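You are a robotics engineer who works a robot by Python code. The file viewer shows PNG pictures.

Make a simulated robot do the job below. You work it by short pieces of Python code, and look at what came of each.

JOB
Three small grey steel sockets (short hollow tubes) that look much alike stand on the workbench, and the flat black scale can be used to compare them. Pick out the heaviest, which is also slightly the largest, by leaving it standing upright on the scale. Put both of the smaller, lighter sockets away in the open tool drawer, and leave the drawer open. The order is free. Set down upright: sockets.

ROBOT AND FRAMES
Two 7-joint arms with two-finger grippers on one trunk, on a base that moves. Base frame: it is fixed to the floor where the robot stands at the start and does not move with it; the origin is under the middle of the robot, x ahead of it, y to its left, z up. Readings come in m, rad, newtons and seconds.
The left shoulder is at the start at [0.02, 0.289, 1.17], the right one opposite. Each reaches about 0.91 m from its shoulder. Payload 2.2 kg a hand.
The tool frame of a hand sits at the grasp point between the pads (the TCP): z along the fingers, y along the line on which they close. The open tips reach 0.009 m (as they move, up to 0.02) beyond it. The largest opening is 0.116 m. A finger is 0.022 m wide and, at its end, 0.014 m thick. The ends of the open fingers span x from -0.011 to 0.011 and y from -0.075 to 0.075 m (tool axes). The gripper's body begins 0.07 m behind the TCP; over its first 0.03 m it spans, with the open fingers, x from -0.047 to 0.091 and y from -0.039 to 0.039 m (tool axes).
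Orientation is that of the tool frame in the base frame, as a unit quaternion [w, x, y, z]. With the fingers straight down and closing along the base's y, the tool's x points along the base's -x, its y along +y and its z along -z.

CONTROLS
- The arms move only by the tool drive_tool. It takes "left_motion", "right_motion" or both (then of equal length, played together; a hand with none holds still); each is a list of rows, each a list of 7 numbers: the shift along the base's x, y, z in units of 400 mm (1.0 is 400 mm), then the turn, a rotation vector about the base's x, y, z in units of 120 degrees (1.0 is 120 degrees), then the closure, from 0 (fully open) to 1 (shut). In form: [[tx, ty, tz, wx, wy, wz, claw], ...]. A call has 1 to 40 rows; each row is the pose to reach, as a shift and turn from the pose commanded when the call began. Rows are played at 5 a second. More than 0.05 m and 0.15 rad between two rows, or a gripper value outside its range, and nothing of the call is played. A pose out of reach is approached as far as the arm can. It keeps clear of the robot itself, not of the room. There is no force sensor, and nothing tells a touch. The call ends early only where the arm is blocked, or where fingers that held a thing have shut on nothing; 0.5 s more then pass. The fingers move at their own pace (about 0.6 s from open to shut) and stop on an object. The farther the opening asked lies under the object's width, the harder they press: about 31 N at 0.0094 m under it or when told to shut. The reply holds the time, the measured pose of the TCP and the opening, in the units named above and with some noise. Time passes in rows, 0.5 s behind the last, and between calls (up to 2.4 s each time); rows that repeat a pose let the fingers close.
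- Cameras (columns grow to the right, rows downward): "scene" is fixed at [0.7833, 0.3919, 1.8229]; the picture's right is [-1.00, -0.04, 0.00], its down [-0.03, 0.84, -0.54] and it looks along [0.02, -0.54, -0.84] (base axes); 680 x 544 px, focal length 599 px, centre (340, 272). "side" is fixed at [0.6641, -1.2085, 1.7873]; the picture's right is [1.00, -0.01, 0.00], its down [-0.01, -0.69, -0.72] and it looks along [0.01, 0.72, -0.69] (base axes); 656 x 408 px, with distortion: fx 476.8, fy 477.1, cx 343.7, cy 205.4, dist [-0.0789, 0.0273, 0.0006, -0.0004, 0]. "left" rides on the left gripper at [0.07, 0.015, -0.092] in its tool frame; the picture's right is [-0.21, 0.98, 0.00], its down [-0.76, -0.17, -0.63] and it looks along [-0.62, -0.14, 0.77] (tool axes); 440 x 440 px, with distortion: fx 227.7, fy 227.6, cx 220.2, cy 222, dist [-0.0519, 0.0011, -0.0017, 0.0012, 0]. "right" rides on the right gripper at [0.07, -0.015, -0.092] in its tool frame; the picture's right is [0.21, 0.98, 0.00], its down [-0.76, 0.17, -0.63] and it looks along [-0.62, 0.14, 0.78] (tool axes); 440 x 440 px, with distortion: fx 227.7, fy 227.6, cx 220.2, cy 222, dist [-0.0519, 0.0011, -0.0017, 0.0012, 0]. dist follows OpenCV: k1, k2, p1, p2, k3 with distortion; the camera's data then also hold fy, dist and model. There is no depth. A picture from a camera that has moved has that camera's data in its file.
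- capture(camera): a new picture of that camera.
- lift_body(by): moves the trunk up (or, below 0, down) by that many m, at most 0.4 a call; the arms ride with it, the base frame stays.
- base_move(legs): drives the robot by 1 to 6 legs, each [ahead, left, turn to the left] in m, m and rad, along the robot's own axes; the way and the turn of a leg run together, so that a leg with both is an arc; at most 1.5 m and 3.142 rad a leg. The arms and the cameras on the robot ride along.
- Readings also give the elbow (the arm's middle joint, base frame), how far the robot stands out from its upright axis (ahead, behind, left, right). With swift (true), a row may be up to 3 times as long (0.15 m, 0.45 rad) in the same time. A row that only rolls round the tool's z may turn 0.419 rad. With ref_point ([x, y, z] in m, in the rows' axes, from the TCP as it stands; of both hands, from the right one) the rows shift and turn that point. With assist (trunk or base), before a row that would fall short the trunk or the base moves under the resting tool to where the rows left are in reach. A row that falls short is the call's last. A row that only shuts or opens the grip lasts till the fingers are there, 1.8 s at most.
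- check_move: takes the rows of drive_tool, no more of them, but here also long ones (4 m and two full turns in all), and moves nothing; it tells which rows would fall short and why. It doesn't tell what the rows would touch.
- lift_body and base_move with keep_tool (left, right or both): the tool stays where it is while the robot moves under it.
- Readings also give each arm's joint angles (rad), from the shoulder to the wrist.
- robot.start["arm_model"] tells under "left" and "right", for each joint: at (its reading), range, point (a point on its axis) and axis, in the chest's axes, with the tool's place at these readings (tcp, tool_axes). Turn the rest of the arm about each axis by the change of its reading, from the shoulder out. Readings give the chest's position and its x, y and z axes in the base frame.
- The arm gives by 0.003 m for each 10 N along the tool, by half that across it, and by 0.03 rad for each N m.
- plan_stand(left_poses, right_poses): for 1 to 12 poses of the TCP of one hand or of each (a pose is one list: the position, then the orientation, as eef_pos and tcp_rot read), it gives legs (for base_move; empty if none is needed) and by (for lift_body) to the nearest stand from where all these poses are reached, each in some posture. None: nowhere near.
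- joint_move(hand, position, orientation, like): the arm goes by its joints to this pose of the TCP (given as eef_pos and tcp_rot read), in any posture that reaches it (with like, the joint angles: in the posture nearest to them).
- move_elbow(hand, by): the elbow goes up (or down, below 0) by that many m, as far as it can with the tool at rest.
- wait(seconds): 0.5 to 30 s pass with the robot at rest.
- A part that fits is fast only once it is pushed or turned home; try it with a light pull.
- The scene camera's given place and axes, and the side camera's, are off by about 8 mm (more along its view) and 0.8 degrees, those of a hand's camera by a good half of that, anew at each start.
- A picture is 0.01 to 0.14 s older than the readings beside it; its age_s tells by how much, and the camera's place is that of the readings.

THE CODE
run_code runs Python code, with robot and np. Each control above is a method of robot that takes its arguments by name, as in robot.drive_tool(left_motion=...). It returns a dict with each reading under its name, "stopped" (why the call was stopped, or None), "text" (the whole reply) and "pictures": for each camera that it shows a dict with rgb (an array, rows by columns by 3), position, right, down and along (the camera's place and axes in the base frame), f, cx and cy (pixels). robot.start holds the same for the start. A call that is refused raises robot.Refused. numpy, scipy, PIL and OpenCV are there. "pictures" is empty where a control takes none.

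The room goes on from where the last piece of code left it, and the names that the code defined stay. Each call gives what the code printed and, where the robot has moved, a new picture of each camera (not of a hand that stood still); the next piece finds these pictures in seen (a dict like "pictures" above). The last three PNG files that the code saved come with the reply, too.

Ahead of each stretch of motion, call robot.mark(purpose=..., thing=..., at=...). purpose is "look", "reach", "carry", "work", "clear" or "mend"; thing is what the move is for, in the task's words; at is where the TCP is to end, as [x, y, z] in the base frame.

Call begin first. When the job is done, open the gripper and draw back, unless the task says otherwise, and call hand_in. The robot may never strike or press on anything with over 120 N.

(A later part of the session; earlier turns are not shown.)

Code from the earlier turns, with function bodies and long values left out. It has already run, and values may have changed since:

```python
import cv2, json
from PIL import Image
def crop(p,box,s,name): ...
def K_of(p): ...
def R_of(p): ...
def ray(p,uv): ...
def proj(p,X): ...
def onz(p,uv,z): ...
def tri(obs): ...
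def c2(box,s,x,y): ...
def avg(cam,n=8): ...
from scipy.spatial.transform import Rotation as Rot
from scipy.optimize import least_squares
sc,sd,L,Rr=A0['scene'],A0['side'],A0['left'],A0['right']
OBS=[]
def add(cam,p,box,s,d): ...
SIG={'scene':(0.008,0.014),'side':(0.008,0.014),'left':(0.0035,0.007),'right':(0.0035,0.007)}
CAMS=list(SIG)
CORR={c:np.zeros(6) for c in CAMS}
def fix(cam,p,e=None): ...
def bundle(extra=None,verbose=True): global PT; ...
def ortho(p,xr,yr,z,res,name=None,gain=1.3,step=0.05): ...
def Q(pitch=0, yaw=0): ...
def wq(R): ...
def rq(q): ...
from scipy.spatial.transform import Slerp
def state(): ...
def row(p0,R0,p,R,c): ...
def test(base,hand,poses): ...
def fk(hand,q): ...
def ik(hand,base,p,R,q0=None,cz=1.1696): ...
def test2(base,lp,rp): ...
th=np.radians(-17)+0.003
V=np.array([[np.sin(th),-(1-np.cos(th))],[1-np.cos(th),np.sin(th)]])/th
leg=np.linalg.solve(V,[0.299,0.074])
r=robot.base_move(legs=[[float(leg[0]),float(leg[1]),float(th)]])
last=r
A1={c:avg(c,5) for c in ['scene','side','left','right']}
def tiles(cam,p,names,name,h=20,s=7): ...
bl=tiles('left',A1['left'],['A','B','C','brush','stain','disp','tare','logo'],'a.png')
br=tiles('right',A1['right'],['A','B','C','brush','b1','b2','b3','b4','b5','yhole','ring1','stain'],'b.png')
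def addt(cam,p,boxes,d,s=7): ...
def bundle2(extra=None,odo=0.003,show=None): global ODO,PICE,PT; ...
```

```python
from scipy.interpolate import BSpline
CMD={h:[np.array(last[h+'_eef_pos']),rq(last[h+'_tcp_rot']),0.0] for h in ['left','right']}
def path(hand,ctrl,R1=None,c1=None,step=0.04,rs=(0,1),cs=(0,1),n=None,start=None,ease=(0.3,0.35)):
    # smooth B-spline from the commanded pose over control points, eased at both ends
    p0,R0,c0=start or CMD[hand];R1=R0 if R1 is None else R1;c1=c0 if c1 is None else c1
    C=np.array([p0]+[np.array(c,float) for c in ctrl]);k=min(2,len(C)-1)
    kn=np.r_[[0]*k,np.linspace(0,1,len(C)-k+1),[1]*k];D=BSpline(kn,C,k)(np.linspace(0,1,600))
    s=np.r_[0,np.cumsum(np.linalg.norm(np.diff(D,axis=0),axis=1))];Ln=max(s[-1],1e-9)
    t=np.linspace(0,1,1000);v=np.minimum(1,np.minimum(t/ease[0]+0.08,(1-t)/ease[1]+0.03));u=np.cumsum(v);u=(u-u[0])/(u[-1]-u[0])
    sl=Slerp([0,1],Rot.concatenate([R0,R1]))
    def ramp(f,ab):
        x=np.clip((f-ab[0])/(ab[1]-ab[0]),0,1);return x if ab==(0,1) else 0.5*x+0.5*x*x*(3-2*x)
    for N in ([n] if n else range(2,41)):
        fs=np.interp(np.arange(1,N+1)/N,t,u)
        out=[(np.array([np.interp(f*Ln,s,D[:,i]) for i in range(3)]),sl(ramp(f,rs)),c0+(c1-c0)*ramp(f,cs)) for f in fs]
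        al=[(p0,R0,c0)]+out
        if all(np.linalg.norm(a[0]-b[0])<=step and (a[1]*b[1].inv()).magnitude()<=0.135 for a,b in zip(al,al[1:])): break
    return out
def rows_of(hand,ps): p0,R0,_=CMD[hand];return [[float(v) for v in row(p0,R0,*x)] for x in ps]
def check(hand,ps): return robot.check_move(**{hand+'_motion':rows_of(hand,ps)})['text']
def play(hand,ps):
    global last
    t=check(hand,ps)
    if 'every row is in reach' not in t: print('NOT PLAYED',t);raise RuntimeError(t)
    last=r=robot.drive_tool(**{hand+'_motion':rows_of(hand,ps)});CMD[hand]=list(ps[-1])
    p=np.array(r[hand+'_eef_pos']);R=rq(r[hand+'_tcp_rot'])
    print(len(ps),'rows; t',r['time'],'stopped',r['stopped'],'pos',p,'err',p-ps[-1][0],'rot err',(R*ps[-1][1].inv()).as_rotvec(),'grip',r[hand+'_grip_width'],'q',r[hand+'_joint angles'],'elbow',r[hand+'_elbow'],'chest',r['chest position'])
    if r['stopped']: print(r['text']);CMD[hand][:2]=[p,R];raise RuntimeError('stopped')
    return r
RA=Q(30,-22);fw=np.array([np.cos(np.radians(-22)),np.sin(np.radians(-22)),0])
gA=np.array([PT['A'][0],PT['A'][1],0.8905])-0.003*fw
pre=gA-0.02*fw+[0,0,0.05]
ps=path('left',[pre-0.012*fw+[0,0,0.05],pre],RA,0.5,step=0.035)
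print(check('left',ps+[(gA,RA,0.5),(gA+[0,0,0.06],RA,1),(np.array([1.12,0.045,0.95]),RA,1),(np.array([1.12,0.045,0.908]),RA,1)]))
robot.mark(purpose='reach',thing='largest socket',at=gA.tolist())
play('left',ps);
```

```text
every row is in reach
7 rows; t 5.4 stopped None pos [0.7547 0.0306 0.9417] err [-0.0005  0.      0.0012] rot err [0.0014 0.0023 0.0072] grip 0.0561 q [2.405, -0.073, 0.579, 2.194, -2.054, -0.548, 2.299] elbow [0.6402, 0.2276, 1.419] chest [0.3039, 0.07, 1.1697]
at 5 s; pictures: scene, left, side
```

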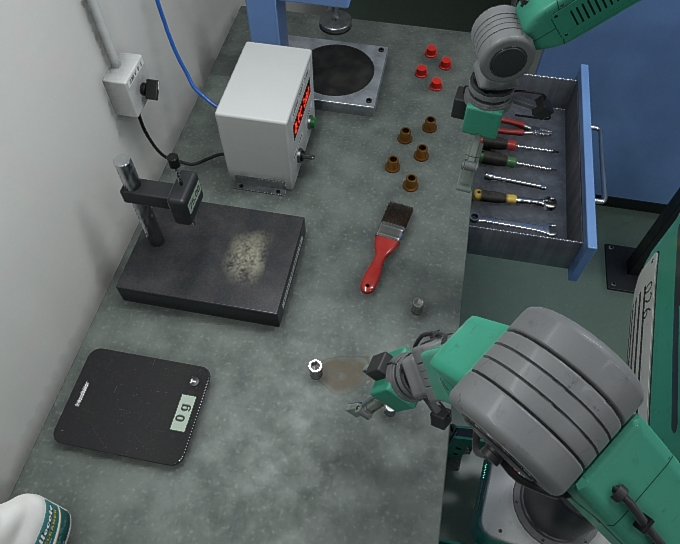

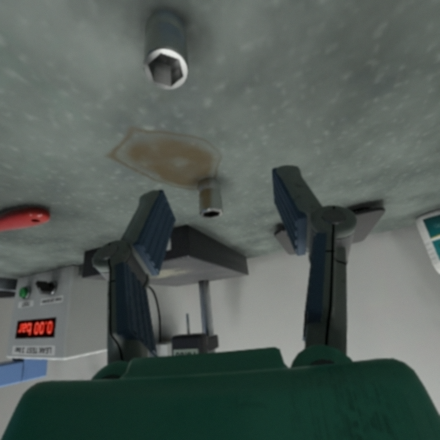

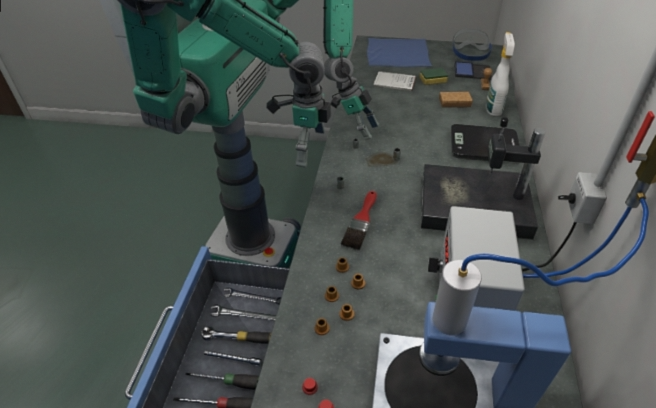

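```python
A2={c:avg(c,5) for c in ['scene','side','left','right']}
PT['A2'],e=tri([(fix('scene',A2['scene']),(315,365.5)),(fix('side',A2['side']),(397,149.5)),(fix('left',A2['left']),(211,213))]);print(PT['A2'],e)
bx={}
ims=[]
for c in ['scene','side','left','right']:
    bx[c]=tiles(c,A2[c],['A2','B','C','brush'],'t.png',h=28,s=5);ims.append(np.array(Image.open('t.png')))
import os;os.remove('t.png')
Image.fromarray(np.vstack(ims)).save('a.png')
print(last['text'])
```

```text
[ 0.8354 -0.0238  0.8948] [array([-0.1, -0.1]), array([-0.2,  0.2]), array([0.7, 0.4])]
A2 pred [142 145]; B pred [421 144]; C pred [702 141]; brush pred [983 143]; 
A2 pred [141 141]; B pred [424 140]; C pred [702 144]; brush pred [981 144]; 
A2 pred [141 145]; B pred [421 144]; C pred [702 140]; brush pred [982 143]; 
A2 pred [145 143]; B pred [425 141]; C pred [702 140]; brush pred [985 145]; 
time: 5.4
left_eef_pos: [0.7547, 0.0306, 0.9417]
left_tcp_rot: [0.253, 0.181, 0.949, -0.048]
left_grip_width: 0.0561
left_joint angles: [2.405, -0.073, 0.579, 2.194, -2.054, -0.548, 2.299]
left_elbow: [0.6402, 0.2276, 1.419]
right_eef_pos: [0.5932, -0.3015, 1.1191]
right_tcp_rot: [-0.001, 0.141, 0.99, 0.001]
right_grip_width: 0.1142
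right_joint angles: [2.957, 0.239, 0.199, 2.129, -0.344, -0.901, 0.375]
right_elbow: [0.3091, -0.3126, 1.5167]
left joints allow a turn about the tool's z of: [0.873, -1.92]
trunk travel left (down, up): [-0.314, 0.176]
robot x, y, heading: [0.2986, 0.0727, -0.284]
stands out: [0.471, 0.302, 0.35, 0.435]
chest position: [0.3039, 0.07, 1.1697]
chest axes: [[0.9598, -0.2808, -0.003], [0.2808, 0.9598, 0.0011], [0.0026, -0.0019, 1.0]]
at 5 s; pictures: a.png
```

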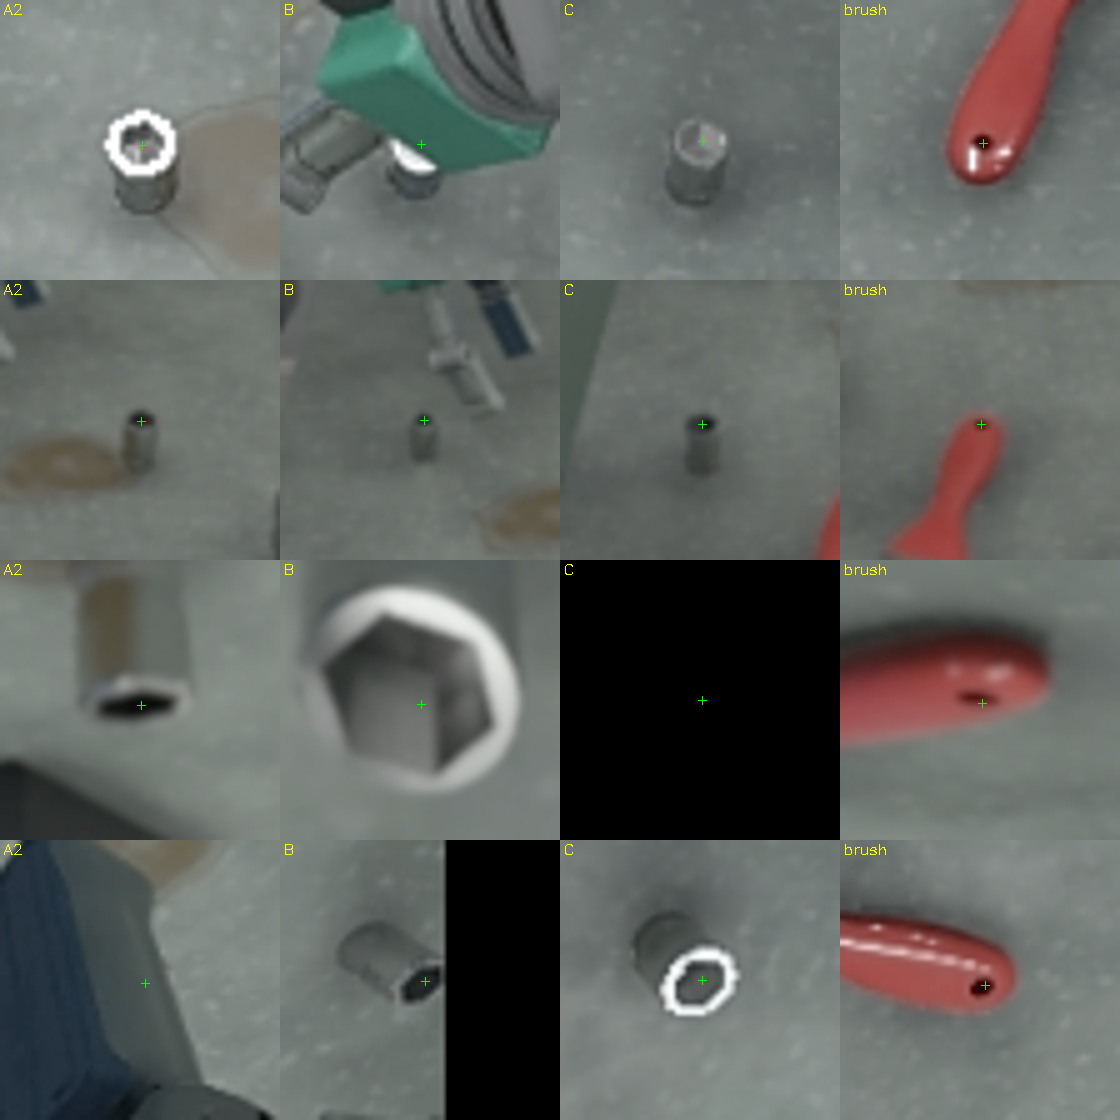

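```python
addt('scene',sc,bx['scene'],{'A2':(141.5,143.5)},s=5)
addt('side',sd,bx['side'],{'A2':(141,419.5-280)},s=5)
addt('left',A2['left'],bx['left'],{'A2':(136,705-560),'B':(411,692-560),'brush':(978,699-560)},s=5)
OBS.append(('left',A2['left'],'stain',np.array([108.5,153.5])))
bundle2(extra=lambda X,x:[(X['A'][2]-X['A2'][2])/0.0003],show=['A','A2','B','C','stain','disp','logo','brush','jaw','ring1'])
def draw_cyl(im,p,top,rad,h,s,box,col=(0,255,0)):
    a=np.linspace(0,2*np.pi,40)
    for z in [0,-h]:
        uv=proj(p,np.array(top)+np.c_[rad*np.cos(a),rad*np.sin(a),np.full(40,z)])
        cv2.polylines(im,[((uv-box[:2]+0.5)*s).round().astype(np.int32)],True,col,1)
def zoom(p,box,s,g=0.75):
    im=np.array(Image.fromarray(p['rgb']).crop(box).resize((int((box[2]-box[0])*s),int((box[3]-box[1])*s)),Image.BICUBIC));return np.clip(255*(im/255.)**g,0,255).astype(np.uint8)
box=(90,0,370,290);im=zoom(A2['left'],box,4,0.6);p=PICE[id(A2['left'])]
draw_cyl(im,p,PT['B'],0.009,0.030,4,box);draw_cyl(im,p,PT['A2'],0.011,0.036,4,box)
p0=np.array(last['left_eef_pos']);R0=rq(last['left_tcp_rot'])
for sg in[-1,1]:
    uv=proj(p,p0+R0.apply([[x,sg*0.02805,z] for x,z in[(-.011,-.018),(.011,-.018),(.011,.018),(-.011,.018)]]))
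    cv2.polylines(im,[((uv-box[:2]+0.5)*4).round().astype(np.int32)],True,(255,255,0),1)
Image.fromarray(im).save('a.png')
```

```text
scene [ 0.0032 -0.0032 -0.001   0.0023 -0.003  -0.0047]
side [-0.0033 -0.0004 -0.0044 -0.0036  0.0026 -0.0084]
left [ 0.0008 -0.0009  0.0014  0.0006 -0.0063  0.0031]
right [ 0.      0.0021  0.0026 -0.0029  0.002   0.0001]
odo [0.0001 0.0023 0.0002]
[[ 0.0002  0.0002  0.0001  0.0001 -0.0006  0.0004]
 [ 0.     -0.0002 -0.0001 -0.0012 -0.0001 -0.0006]
 [-0.0004 -0.0004  0.     -0.0004  0.0006 -0.0002]
 [-0.      0.0002  0.0002  0.0009  0.0002  0.0006]
 [ 0.0002  0.0001 -0.0001  0.0003 -0.0004  0.0001]]
A [0.7773 0.0219 0.8948] [0.0021 0.0027 0.002 ] [0.0, 0.1, 0.3, 0.2, 0.1, 0.1]
A2 [ 0.8362 -0.0242  0.8948] [0.0022 0.0027 0.002 ] [0.2, 0.1, 0.1]
B [0.7092 0.0398 0.8883] [0.0021 0.0027 0.002 ] [0.1, 0.1, 0.1, 0.2, 0.2, 0.1, 0.1]
C [ 0.658  -0.1547  0.8916] [0.0021 0.0025 0.002 ] [0.1, 0.2, 0.1, 0.2, 0.1, 0.0]
brush [ 0.749  -0.1981  0.8738] [0.0021 0.0025 0.002 ] [0.2, 0.1, 0.3, 0.1, 0.1, 0.1, 0.2]
disp [1.0488 0.059  0.8771] [0.0026 0.0032 0.0022] [0.1, 0.1, 0.4, 0.2]
jaw [ 0.3206 -0.4737  0.7006] [0.0032 0.0032 0.0035] [0.5, 0.3, 0.1]
logo [1.2225 0.032  0.8774] [0.0031 0.0035 0.0022] [0.2, 0.3, 0.1]
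ring1 [ 0.4917 -0.5009  0.7053] [0.0029 0.0032 0.0035] [0.3, 0.5, 0.8]
stain [ 0.7464 -0.0593  0.8591] [0.0021 0.0026 0.002 ] [0.2, 0.2, 0.6, 0.5, 0.2, 0.5, 0.6]
at 5 s; pictures: a.png
```

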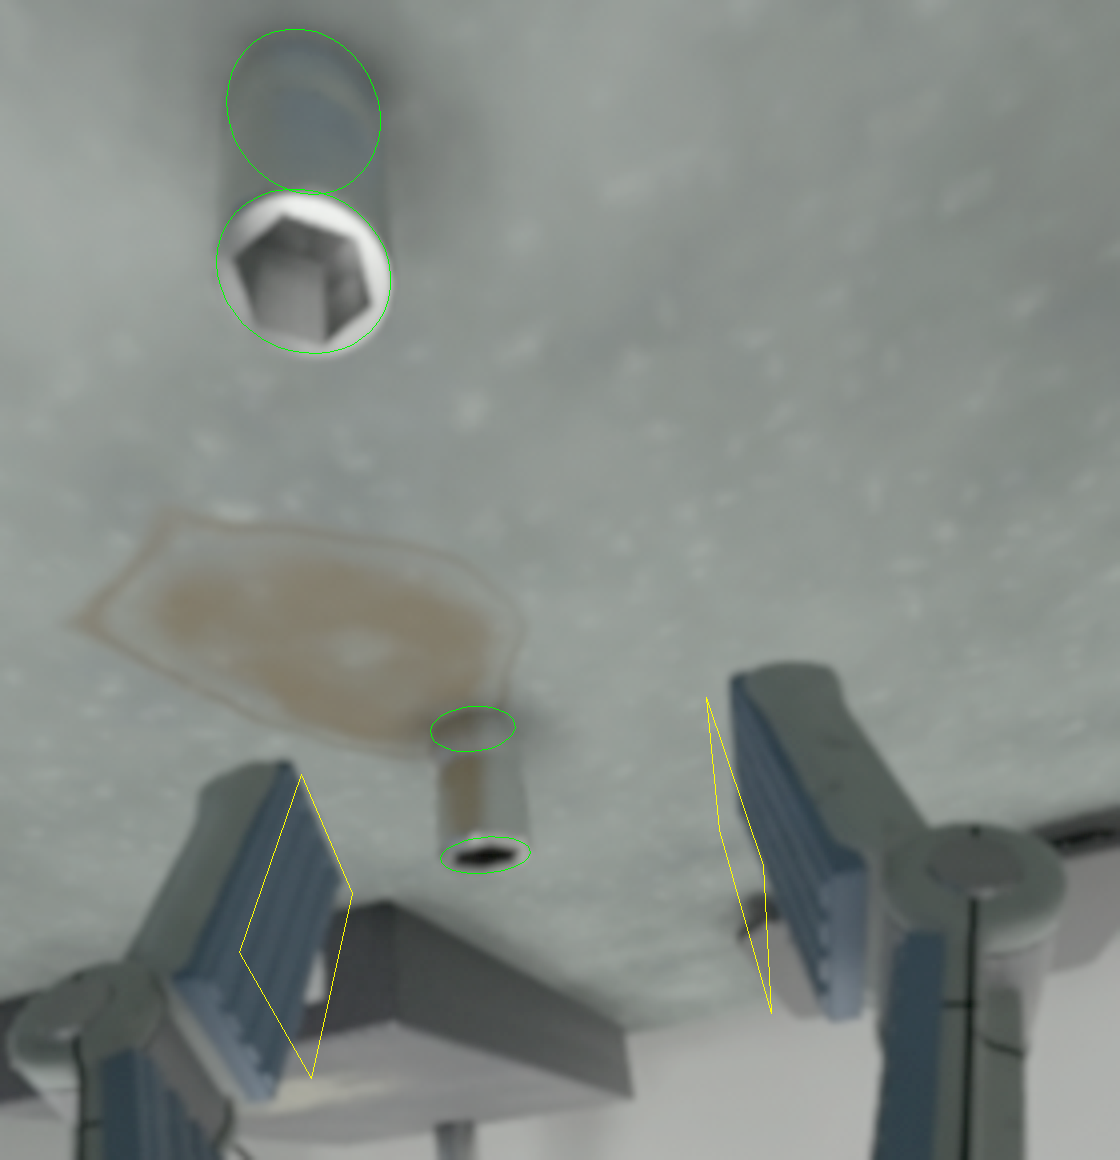

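```python
gA=np.array([PT['A2'][0],PT['A2'][1]-0.0005,0.8885])-0.003*fw
robot.mark(purpose='reach',thing='largest socket',at=gA.tolist())
play('left',path('left',[gA-0.028*fw+[0,0,0.04],gA],step=0.025));
p=fix('left',last['pictures']['left'])
box=(90,80,370,330);im=zoom(p,box,4,0.6)
draw_cyl(im,p,PT['A2'],0.011,0.036,4,box);Image.fromarray(im).save('a.png')
```

```text
7 rows; t 7.3 stopped None pos [ 0.8336 -0.023   0.8877] err [ 0.0002  0.0006 -0.0008] rot err [ 0.002  -0.0004  0.0031] grip 0.0561 q [2.211, -0.195, 0.463, 1.831, -1.915, -0.417, 2.105] elbow [0.6645, 0.1799, 1.3591] chest [0.3032, 0.069, 1.1687]
Traceback (most recent call last):
  File "code16", line 5, in <module>
    p=fix('left',last['pictures']['left'])
                 ~~~~~~~~~~~~~~~~^^^^^^^^
KeyError: 'left'
at 7 s; pictures: scene, left, side
```

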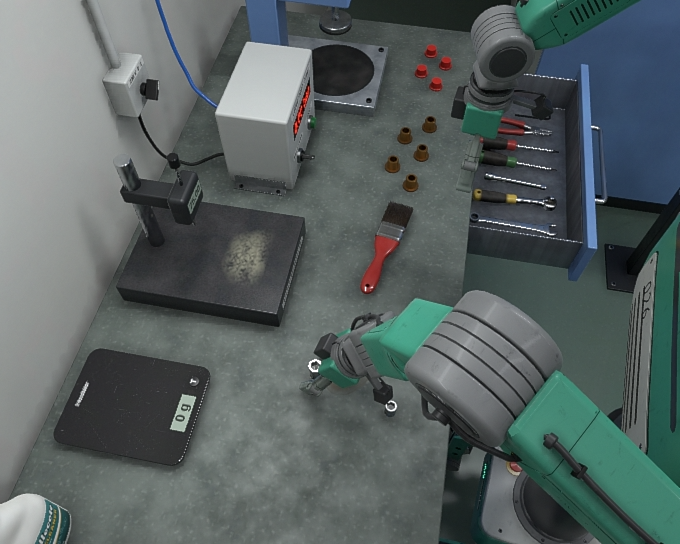

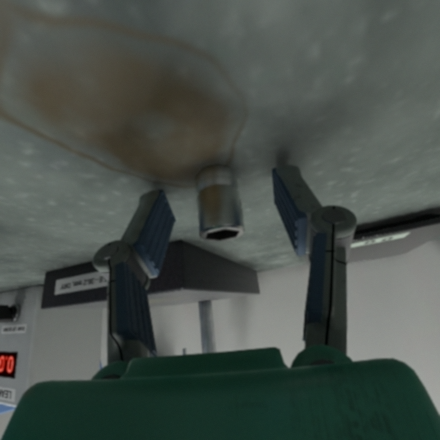

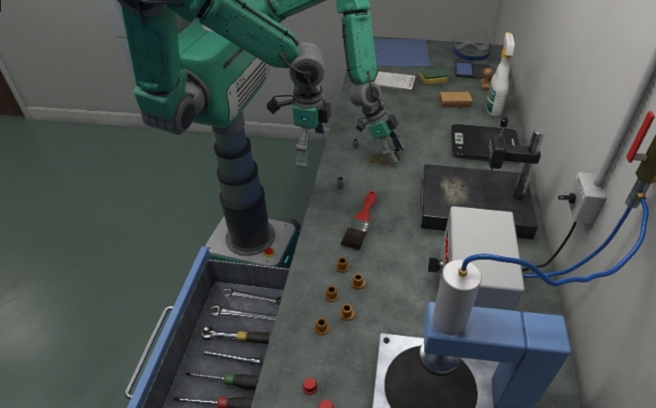

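```python
G0=avg('left',4);p=fix('left',G0)
box=(120,130,340,300);im=zoom(p,box,5,0.6)
draw_cyl(im,p,PT['A2'],0.011,0.036,5,box);Image.fromarray(im).save('a.png')
print(G0['position'], G0['position']-rq(last['left_tcp_rot']).apply([0.07,0.015,-0.092]))
```

```text
[0.7389 0.0295 0.9316] [ 0.8323 -0.024   0.8869]
at 7 s; pictures: a.png
```

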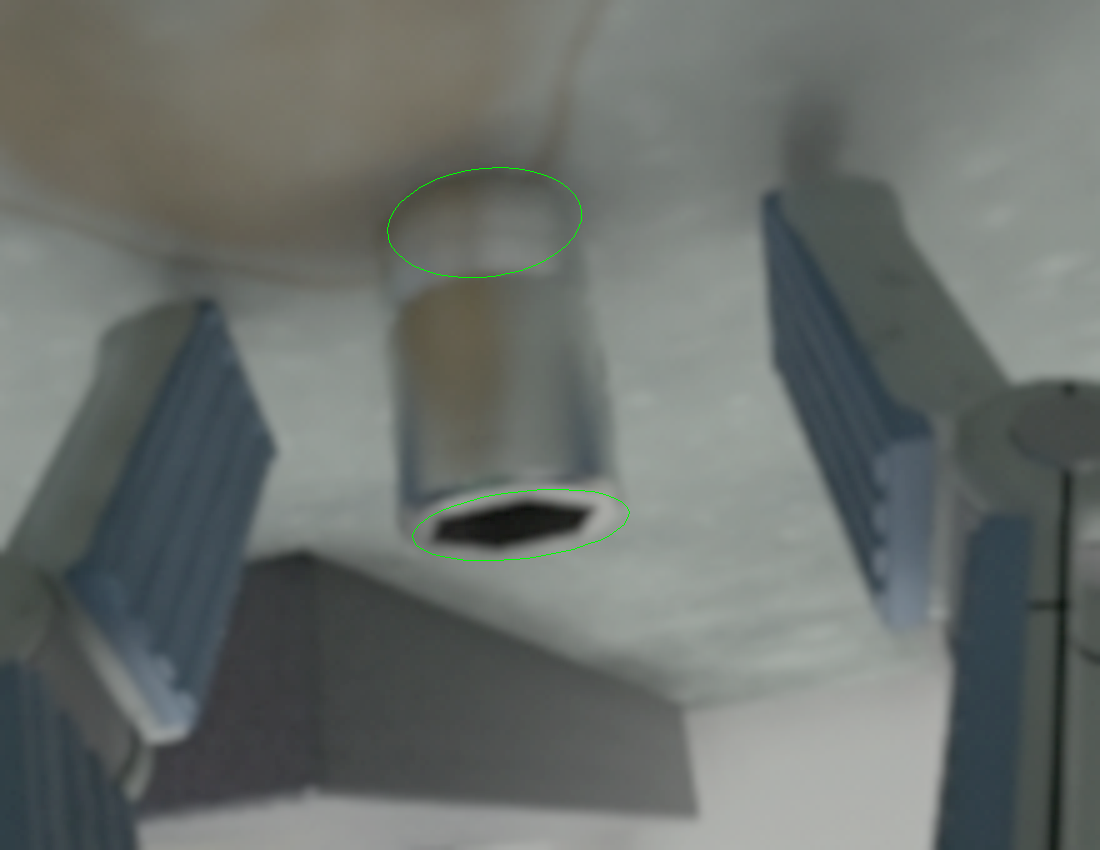

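```python
play('left',[(gA,RA,1.0)]);
G1=avg('left',4);p=fix('left',G1)
box=(120,130,340,300);im=zoom(p,box,5,0.6)
draw_cyl(im,p,PT['A2'],0.011,0.036,5,box);Image.fromarray(im).save('a.png')
print(G1['position'],G1['along'],G0['along'])
```

```text
1 rows; t 9.0 stopped None pos [ 0.8316 -0.0225  0.8887] err [-0.0018  0.0011  0.0002] rot err [0.0052 0.0035 0.0019] grip 0.0215 q [2.215, -0.195, 0.464, 1.836, -1.908, -0.415, 2.1] elbow [0.6653, 0.1774, 1.3606] chest [0.3031, 0.0691, 1.1687]
[0.7395 0.0325 0.9328] [ 0.8036 -0.4686 -0.367 ] [ 0.8046 -0.469  -0.3642]
at 9 s; pictures: scene, left, side, a.png
```

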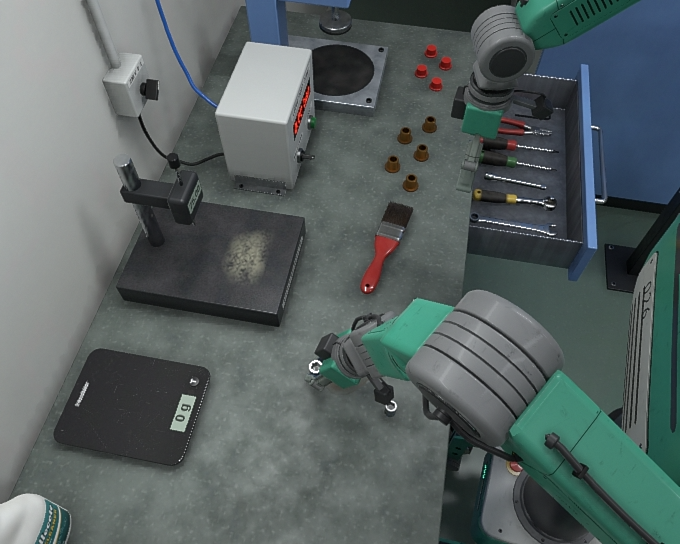

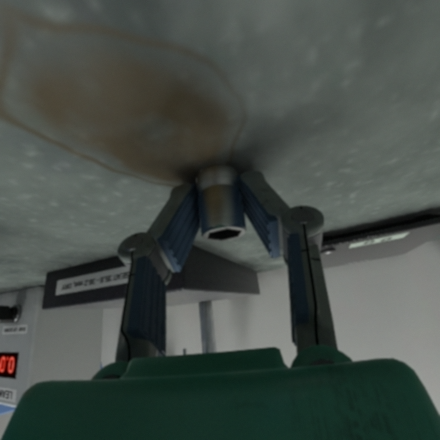

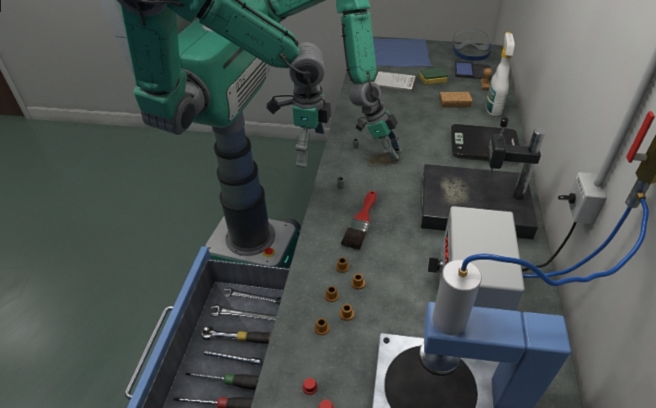

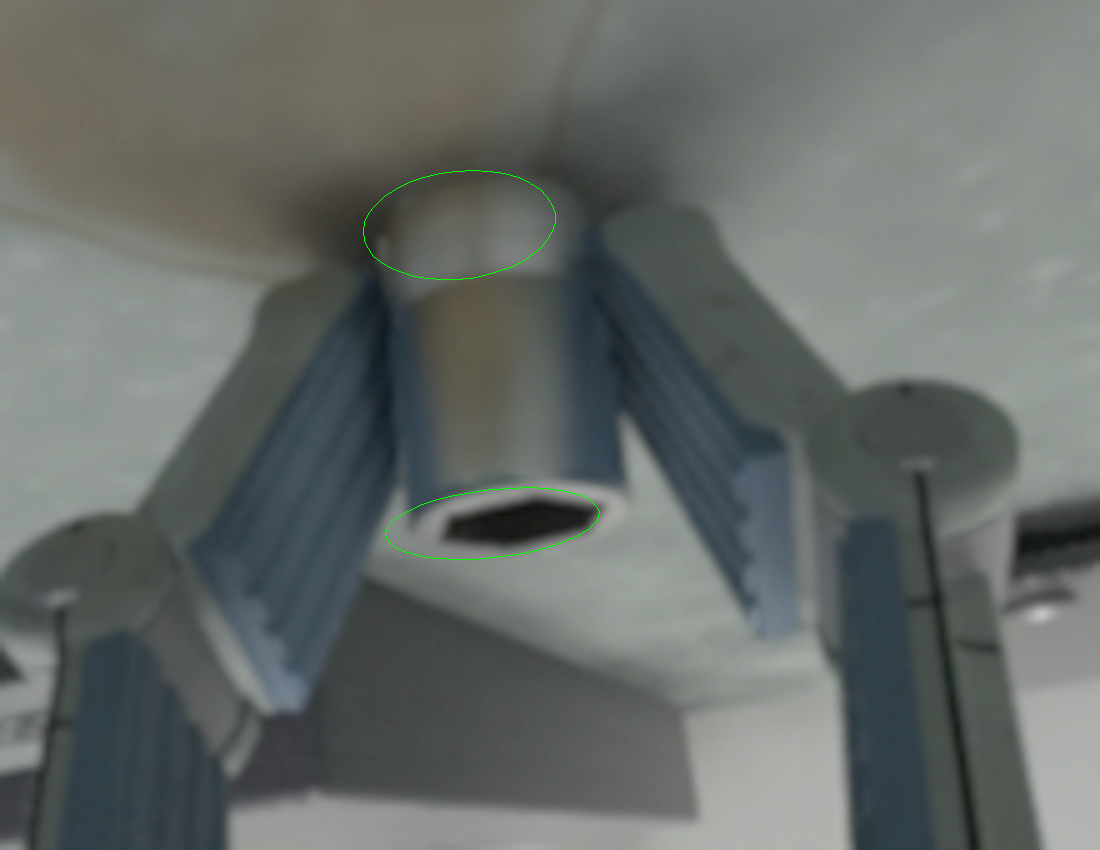

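```python
pA=np.array([1.120,0.046,0.9068])
robot.mark(purpose='carry',thing='largest socket',at=pA.tolist())
ps=path('left',[gA+[0,0,0.07],pA+[0,0,0.06],pA],step=0.04,ease=(0.3,0.5))
print(np.array([p[0] for p in ps]))
play('left',ps);
G2={c:avg(c,4) for c in ['left','scene','side']}
Image.fromarray(zoom(G2['left'],(120,130,340,300),5,0.6)).save('a.png')
Image.fromarray(zoom(G2['scene'],(40,330,230,480),5,0.8)).save('b.png')
Image.fromarray(zoom(G2['side'],(435,90,555,170),9,0.6)).save('c.png')
```

```text
[[ 0.8339 -0.0234  0.8965]
 [ 0.8387 -0.0223  0.9131]
 [ 0.8556 -0.0182  0.9334]
 [ 0.8871 -0.0105  0.9495]
 [ 0.9248 -0.0014  0.9583]
 [ 0.9633  0.008   0.9621]
 [ 1.002   0.0174  0.9629]
 [ 1.0389  0.0263  0.9608]
 [ 1.0699  0.0338  0.9553]
 [ 1.0943  0.0398  0.9461]
 [ 1.1105  0.0437  0.9335]
 [ 1.1179  0.0455  0.9203]
 [ 1.1198  0.046   0.9108]
 [ 1.12    0.046   0.9068]]
14 rows; t 12.9 stopped None pos [1.1189 0.049  0.9088] err [-0.0011  0.003   0.002 ] rot err [0.0052 0.0035 0.0019] grip 0.0215 q [1.728, 0.141, 0.731, 0.768, -1.066, -0.682, 0.452] elbow [0.7571, 0.2719, 1.2035] chest [0.3061, 0.07, 1.1691]
at 13 s; pictures: scene, left, side, a.png, b.png, c.png
```

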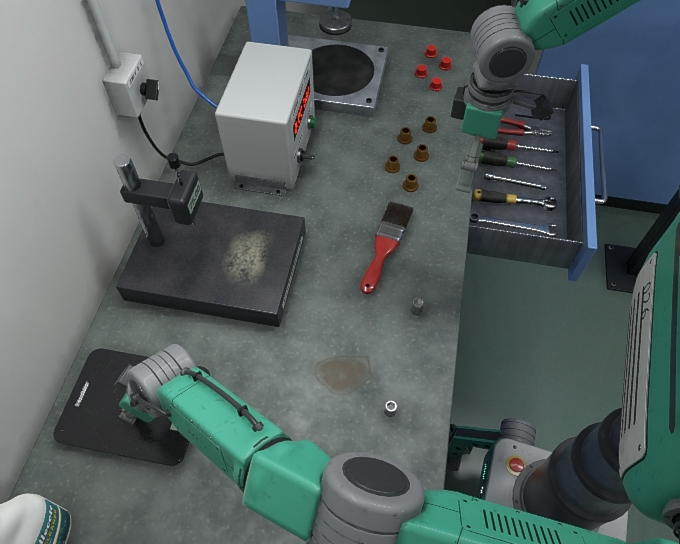

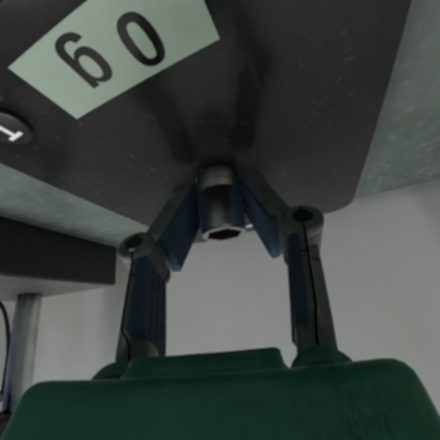

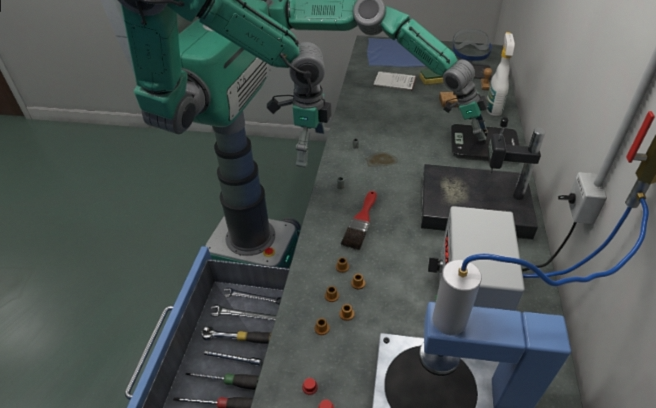

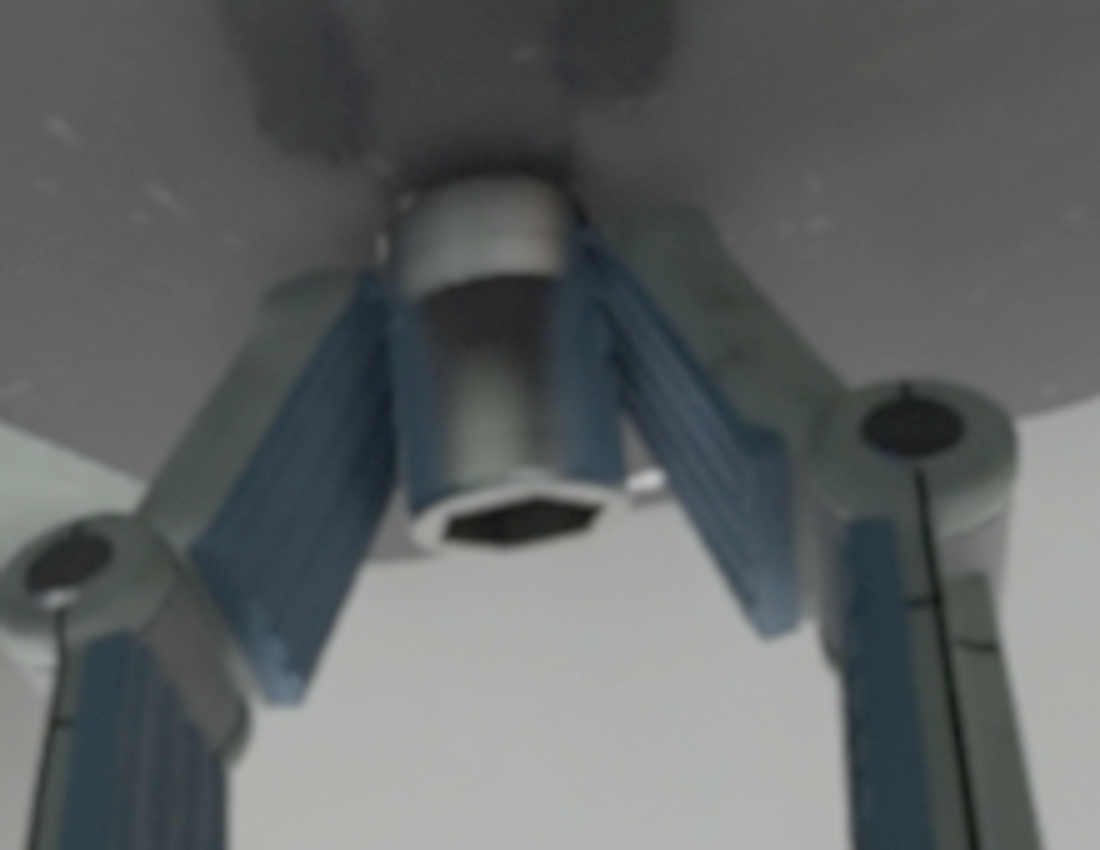

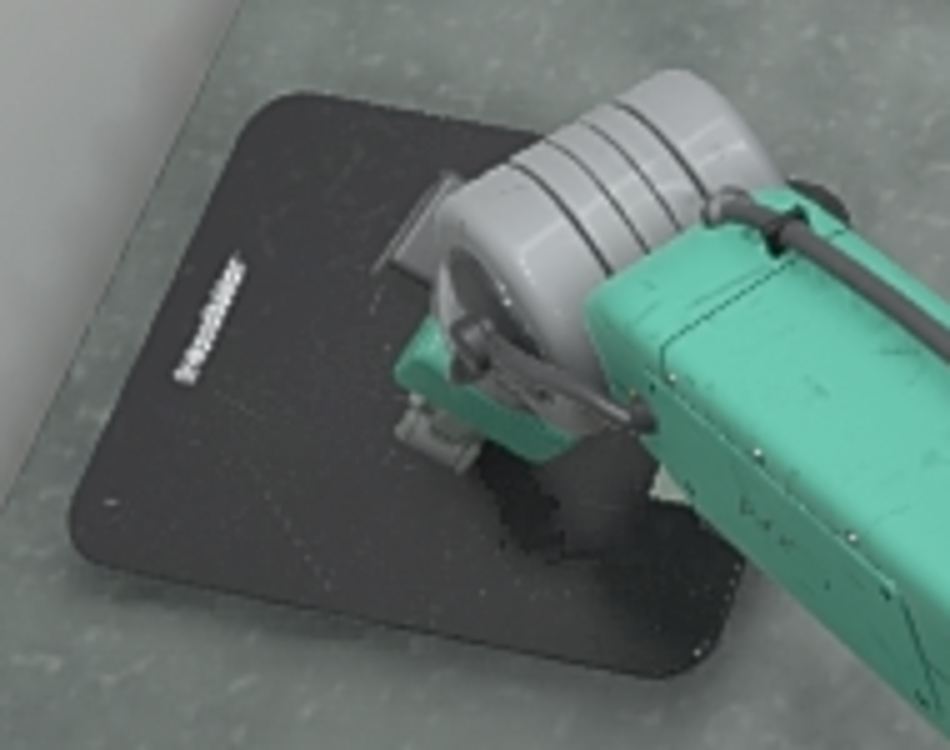

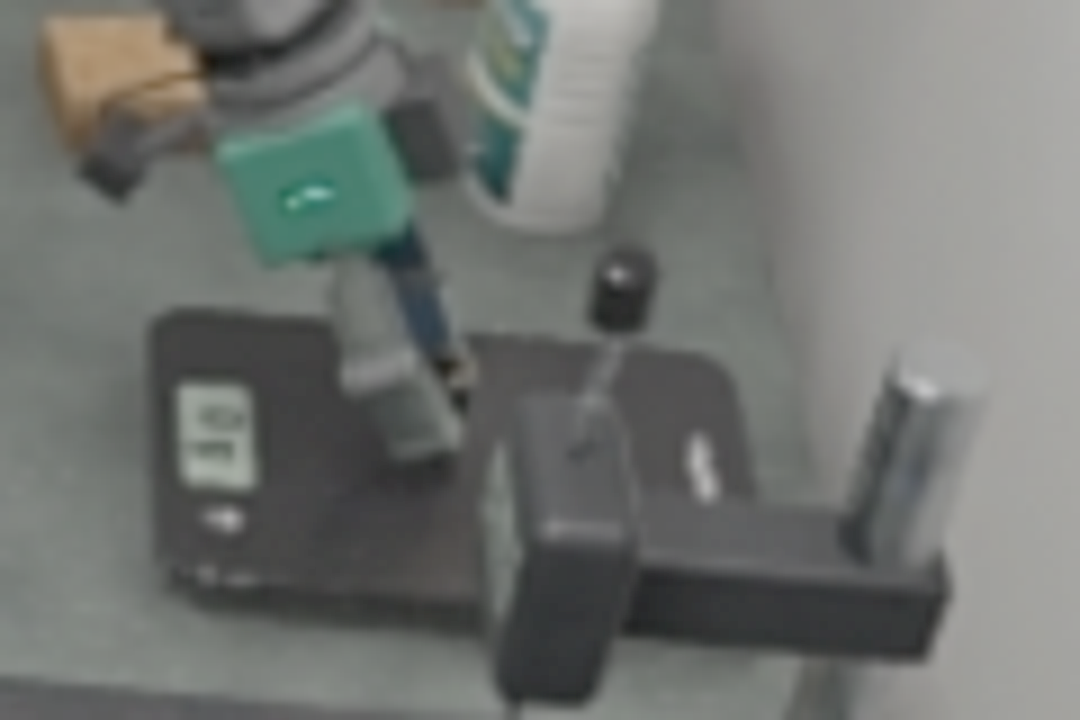

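```python
p=fix('left',G2['left']);print(p['position'],fix('left',G1)['position'],fix('left',G0)['position'])
for h in [0.072,0.074,0.076]:
    z=p['position'][2]-h;d1,d2,d4=[onz(p,uv,z) for uv in[(77.5,118.5),(7.5,68),(220,38.5)]]
    print(h,d1,np.linalg.norm(d1-d2),np.linalg.norm(d1-d4),'edges',[np.dot(onz(p,uv,z)[:2],[0.155,0.988]) for uv in[(410,2),(380,110),(0,163),(100,204)]])
s_=fix('scene',sc);d=[onz(s_,c2((40,330),5,*uv),0.8772) for uv in[(711,319),(783,332),(723,512),(649,498)]]
print(np.linalg.norm(d[0]-d[3]),np.linalg.norm(d[1]-d[2]),[np.dot(onz(s_,c2((40,330),5,*uv),0.8772)[:2],[0.155,0.988]) for uv in[(330,93),(540,133),(110,568),(640,677)]])
```

```text
[1.0272 0.1023 0.9522] [0.7408 0.0328 0.9316] [0.7402 0.0298 0.9304]
0.072 [1.0557 0.0297 0.8802] 0.02357320734405011 0.05871180705735103 edges [np.float64(0.3040007294290063), np.float64(0.3034956287951259), np.float64(0.1412564377112119), np.float64(0.14403883494662617)]
0.074 [1.0565 0.0277 0.8782] 0.024228018659162305 0.06034269058672192 edges [np.float64(0.30521538746264076), np.float64(0.3046962562555971), np.float64(0.1379504209749077), np.float64(0.14081010702241675)]
0.076 [1.0573 0.0257 0.8762] 0.024882829974274934 0.06197357411609276 edges [np.float64(0.3064300454962753), np.float64(0.3058968837160682), np.float64(0.13464440423860347), np.float64(0.13758137909820742)]
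0.0617965054084318 0.061844287657725504 [np.float64(0.1353718311077489), np.float64(0.1361016508903705), np.float64(0.3052910186499511), np.float64(0.3062477041852344)]
at 13 s; pictures: none, as the robot has not moved
```

```python
pA=pA-[0,0,0.003]
robot.mark(purpose='carry',thing='largest socket',at=pA.tolist())
play('left',[(pA,RA,1.0)]);
```

```text
1 rows; t 13.4 stopped None pos [1.1198 0.0486 0.9065] err [-0.0002  0.0026  0.0027] rot err [ 0.004  -0.0002  0.004 ] grip 0.0215 q [1.724, 0.141, 0.73, 0.768, -1.068, -0.679, 0.454] elbow [0.757, 0.2708, 1.2043] chest [0.3061, 0.07, 1.1691]
at 13 s; pictures: scene, side
```

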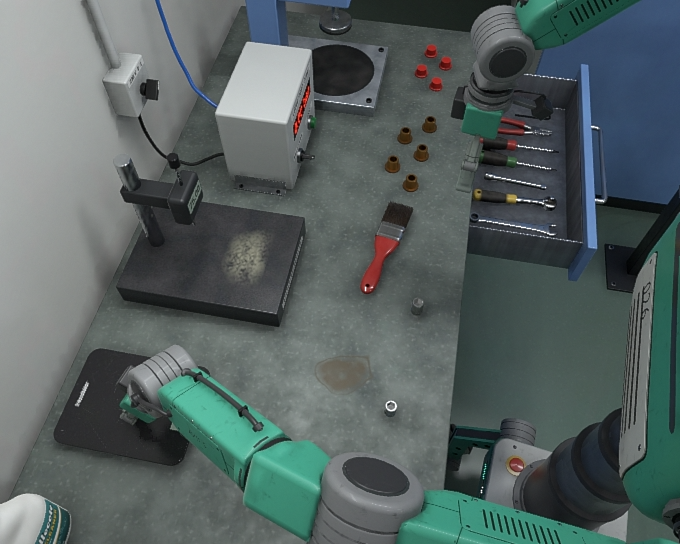

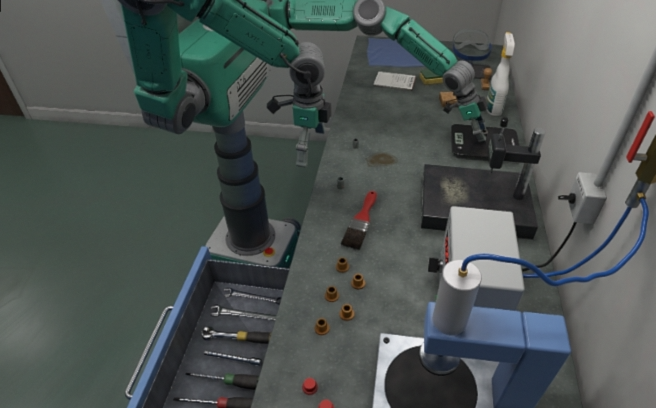

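```python
G3=avg('left',3);Image.fromarray(zoom(G3,(0,0,440,300),2.5,0.7)).save('a.png');print(G3['position'],G2['left']['position'])
```

```text
[1.0257 0.1026 0.9498] [1.0259 0.102  0.9534]
at 13 s; pictures: a.png
```

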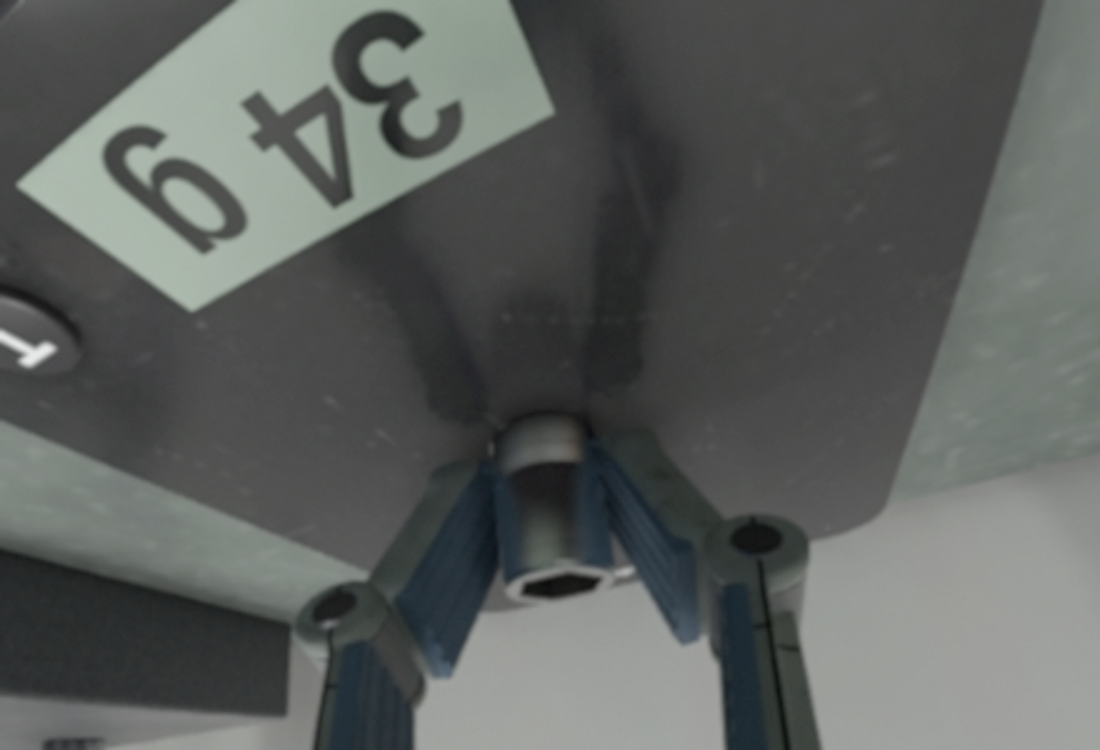

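```python
park=np.array([0.89,0.30,1.04])
robot.mark(purpose='clear',thing='largest socket',at=park.tolist())
o=(pA,RA,0.5)
ps=[o]+path('left',[pA-0.04*fw+[0,0,0.11],park],Q(15,-16),0.3,step=0.045,rs=(0.2,1),cs=(0.3,1),start=o,ease=(0.4,0.3))
print(np.array([p[0] for p in ps]))
play('left',ps);
G4={c:avg(c,4) for c in ['scene','side','right']}
Image.fromarray(zoom(G4['scene'],(40,330,230,480),5,0.8)).save('b.png')
Image.fromarray(zoom(G4['side'],(435,100,555,180),8,0.6)).save('c.png')
```

```text
[[1.12   0.046  0.9038]
 [1.1174 0.0472 0.9109]
 [1.1111 0.0512 0.9249]
 [1.0994 0.0606 0.9439]
 [1.0813 0.0776 0.9647]
 [1.0568 0.103  0.9847]
 [1.0299 0.1327 1.0005]
 [1.0028 0.1638 1.0126]
 [0.9756 0.1959 1.022 ]
 [0.9484 0.2285 1.0293]
 [0.9235 0.2588 1.0346]
 [0.9054 0.281  1.0377]
 [0.8942 0.2948 1.0394]
 [0.89   0.3    1.04  ]]
14 rows; t 17.3 stopped None pos [0.8899 0.3032 1.0408] err [-0.0001  0.0032  0.0008] rot err [-0.0038  0.0011  0.0015] grip 0.079 q [2.625, 0.78, 0.353, 1.972, -1.206, -0.866, 0.724] elbow [0.6204, 0.5418, 1.3879] chest [0.3058, 0.0735, 1.1701]
at 17 s; pictures: scene, left, side, b.png, c.png
```

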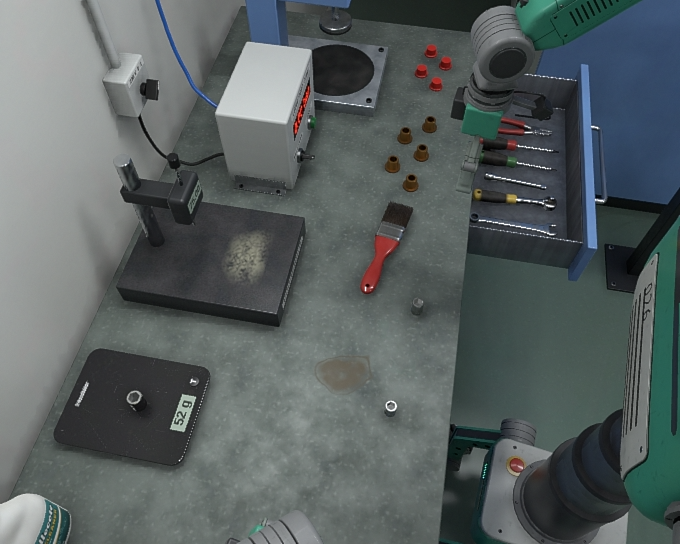

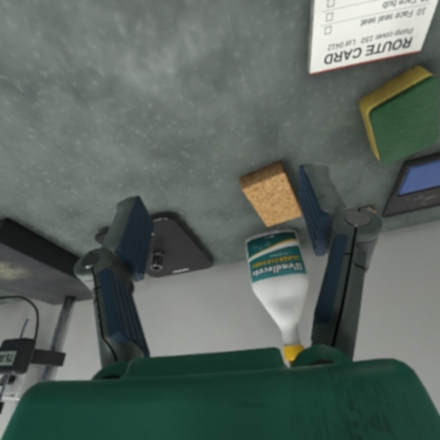

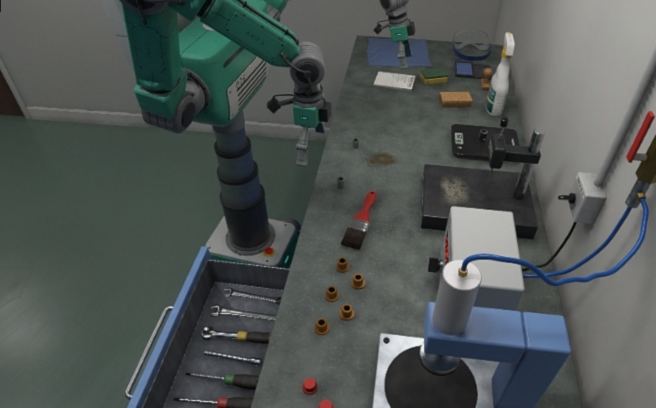

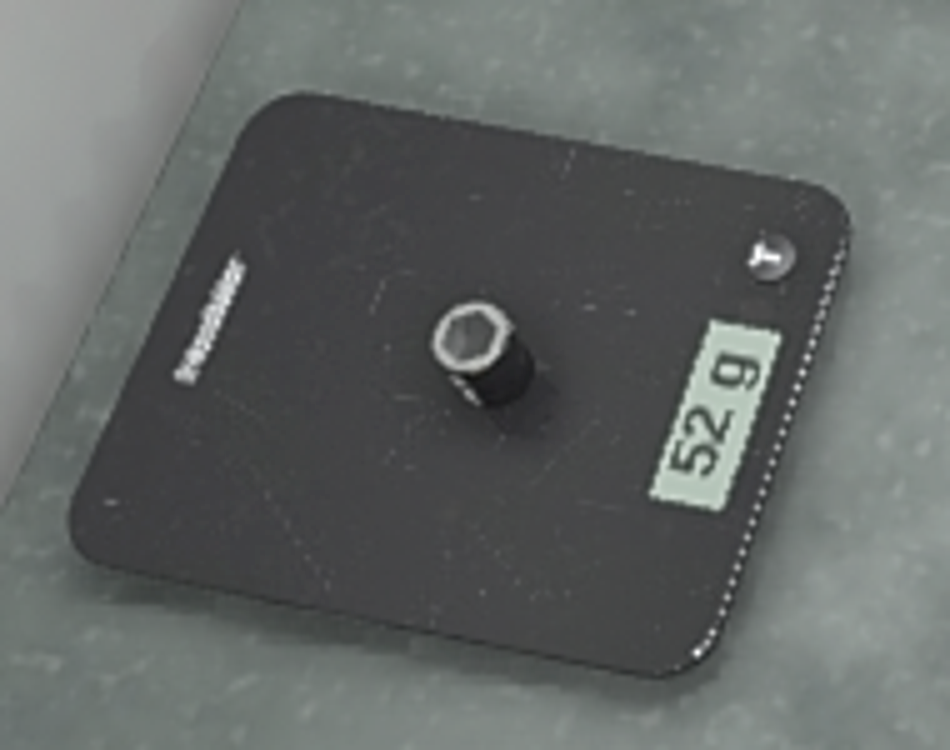

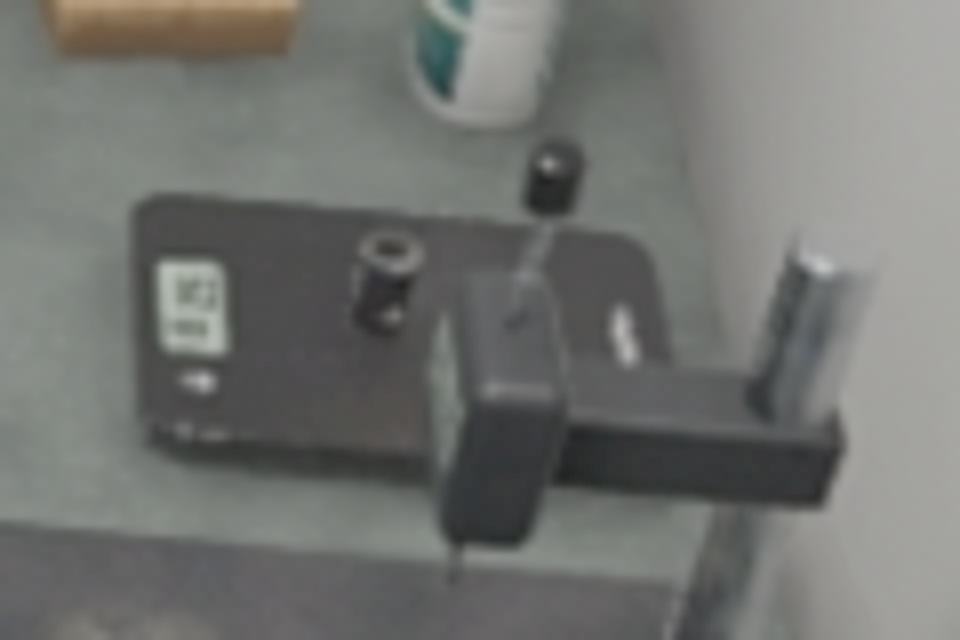

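```python
gC=np.array([PT['C'][0],PT['C'][1],0.888]);RC=Q(0,-30);RD=Q(0,-99)
d1=np.array([0.36,-0.518,0.729])
pre=gC+[0,0,0.055]
ps=path('right',[pre+[-0.005,-0.01,0.07],pre],RC,0.5,step=0.045)
s2=(gC,RC,1.0)
carry=path('right',[gC+[0,0,0.08],[0.56,-0.40,0.97],[d1[0],d1[1],0.94],d1+[0,0,0.05]],RD,step=0.045,rs=(0.05,0.8),start=s2)
print(len(ps),len(carry),check('right',ps+[s2]+carry+[(d1,RD,1)]))
robot.mark(purpose='reach',thing='smaller socket',at=gC.tolist())
play('right',ps);
H0=avg('right',4);p=fix('right',H0)
box=(90,40,370,300);im=zoom(p,box,4,0.7)
draw_cyl(im,p,PT['C'],0.010,0.033,4,box)
p0=np.array(last['right_eef_pos']);R0=rq(last['right_tcp_rot'])
for sg in[-1,1]:
    uv=proj(p,p0+R0.apply([[x,sg*last['right_grip_width']/2,z] for x,z in[(-.011,-.018),(.011,-.018),(.011,.018),(-.011,.018)]]))
    cv2.polylines(im,[((uv-box[:2]+0.5)*4).round().astype(np.int32)],True,(255,255,0),1)
Image.fromarray(im).save('a.png')
```

```text
8 21 every row is in reach
8 rows; t 20.5 stopped None pos [ 0.655  -0.1548  0.9453] err [-0.003  -0.0001  0.0023] rot err [-0.0063 -0.0004 -0.0003] grip 0.0561 q [2.536, -0.213, 0.365, 2.059, -0.11, -0.443, 0.756] elbow [0.4806, -0.1875, 1.4462] chest [0.3056, 0.0746, 1.1697]
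at 20 s; pictures: scene, right, side, a.png
```

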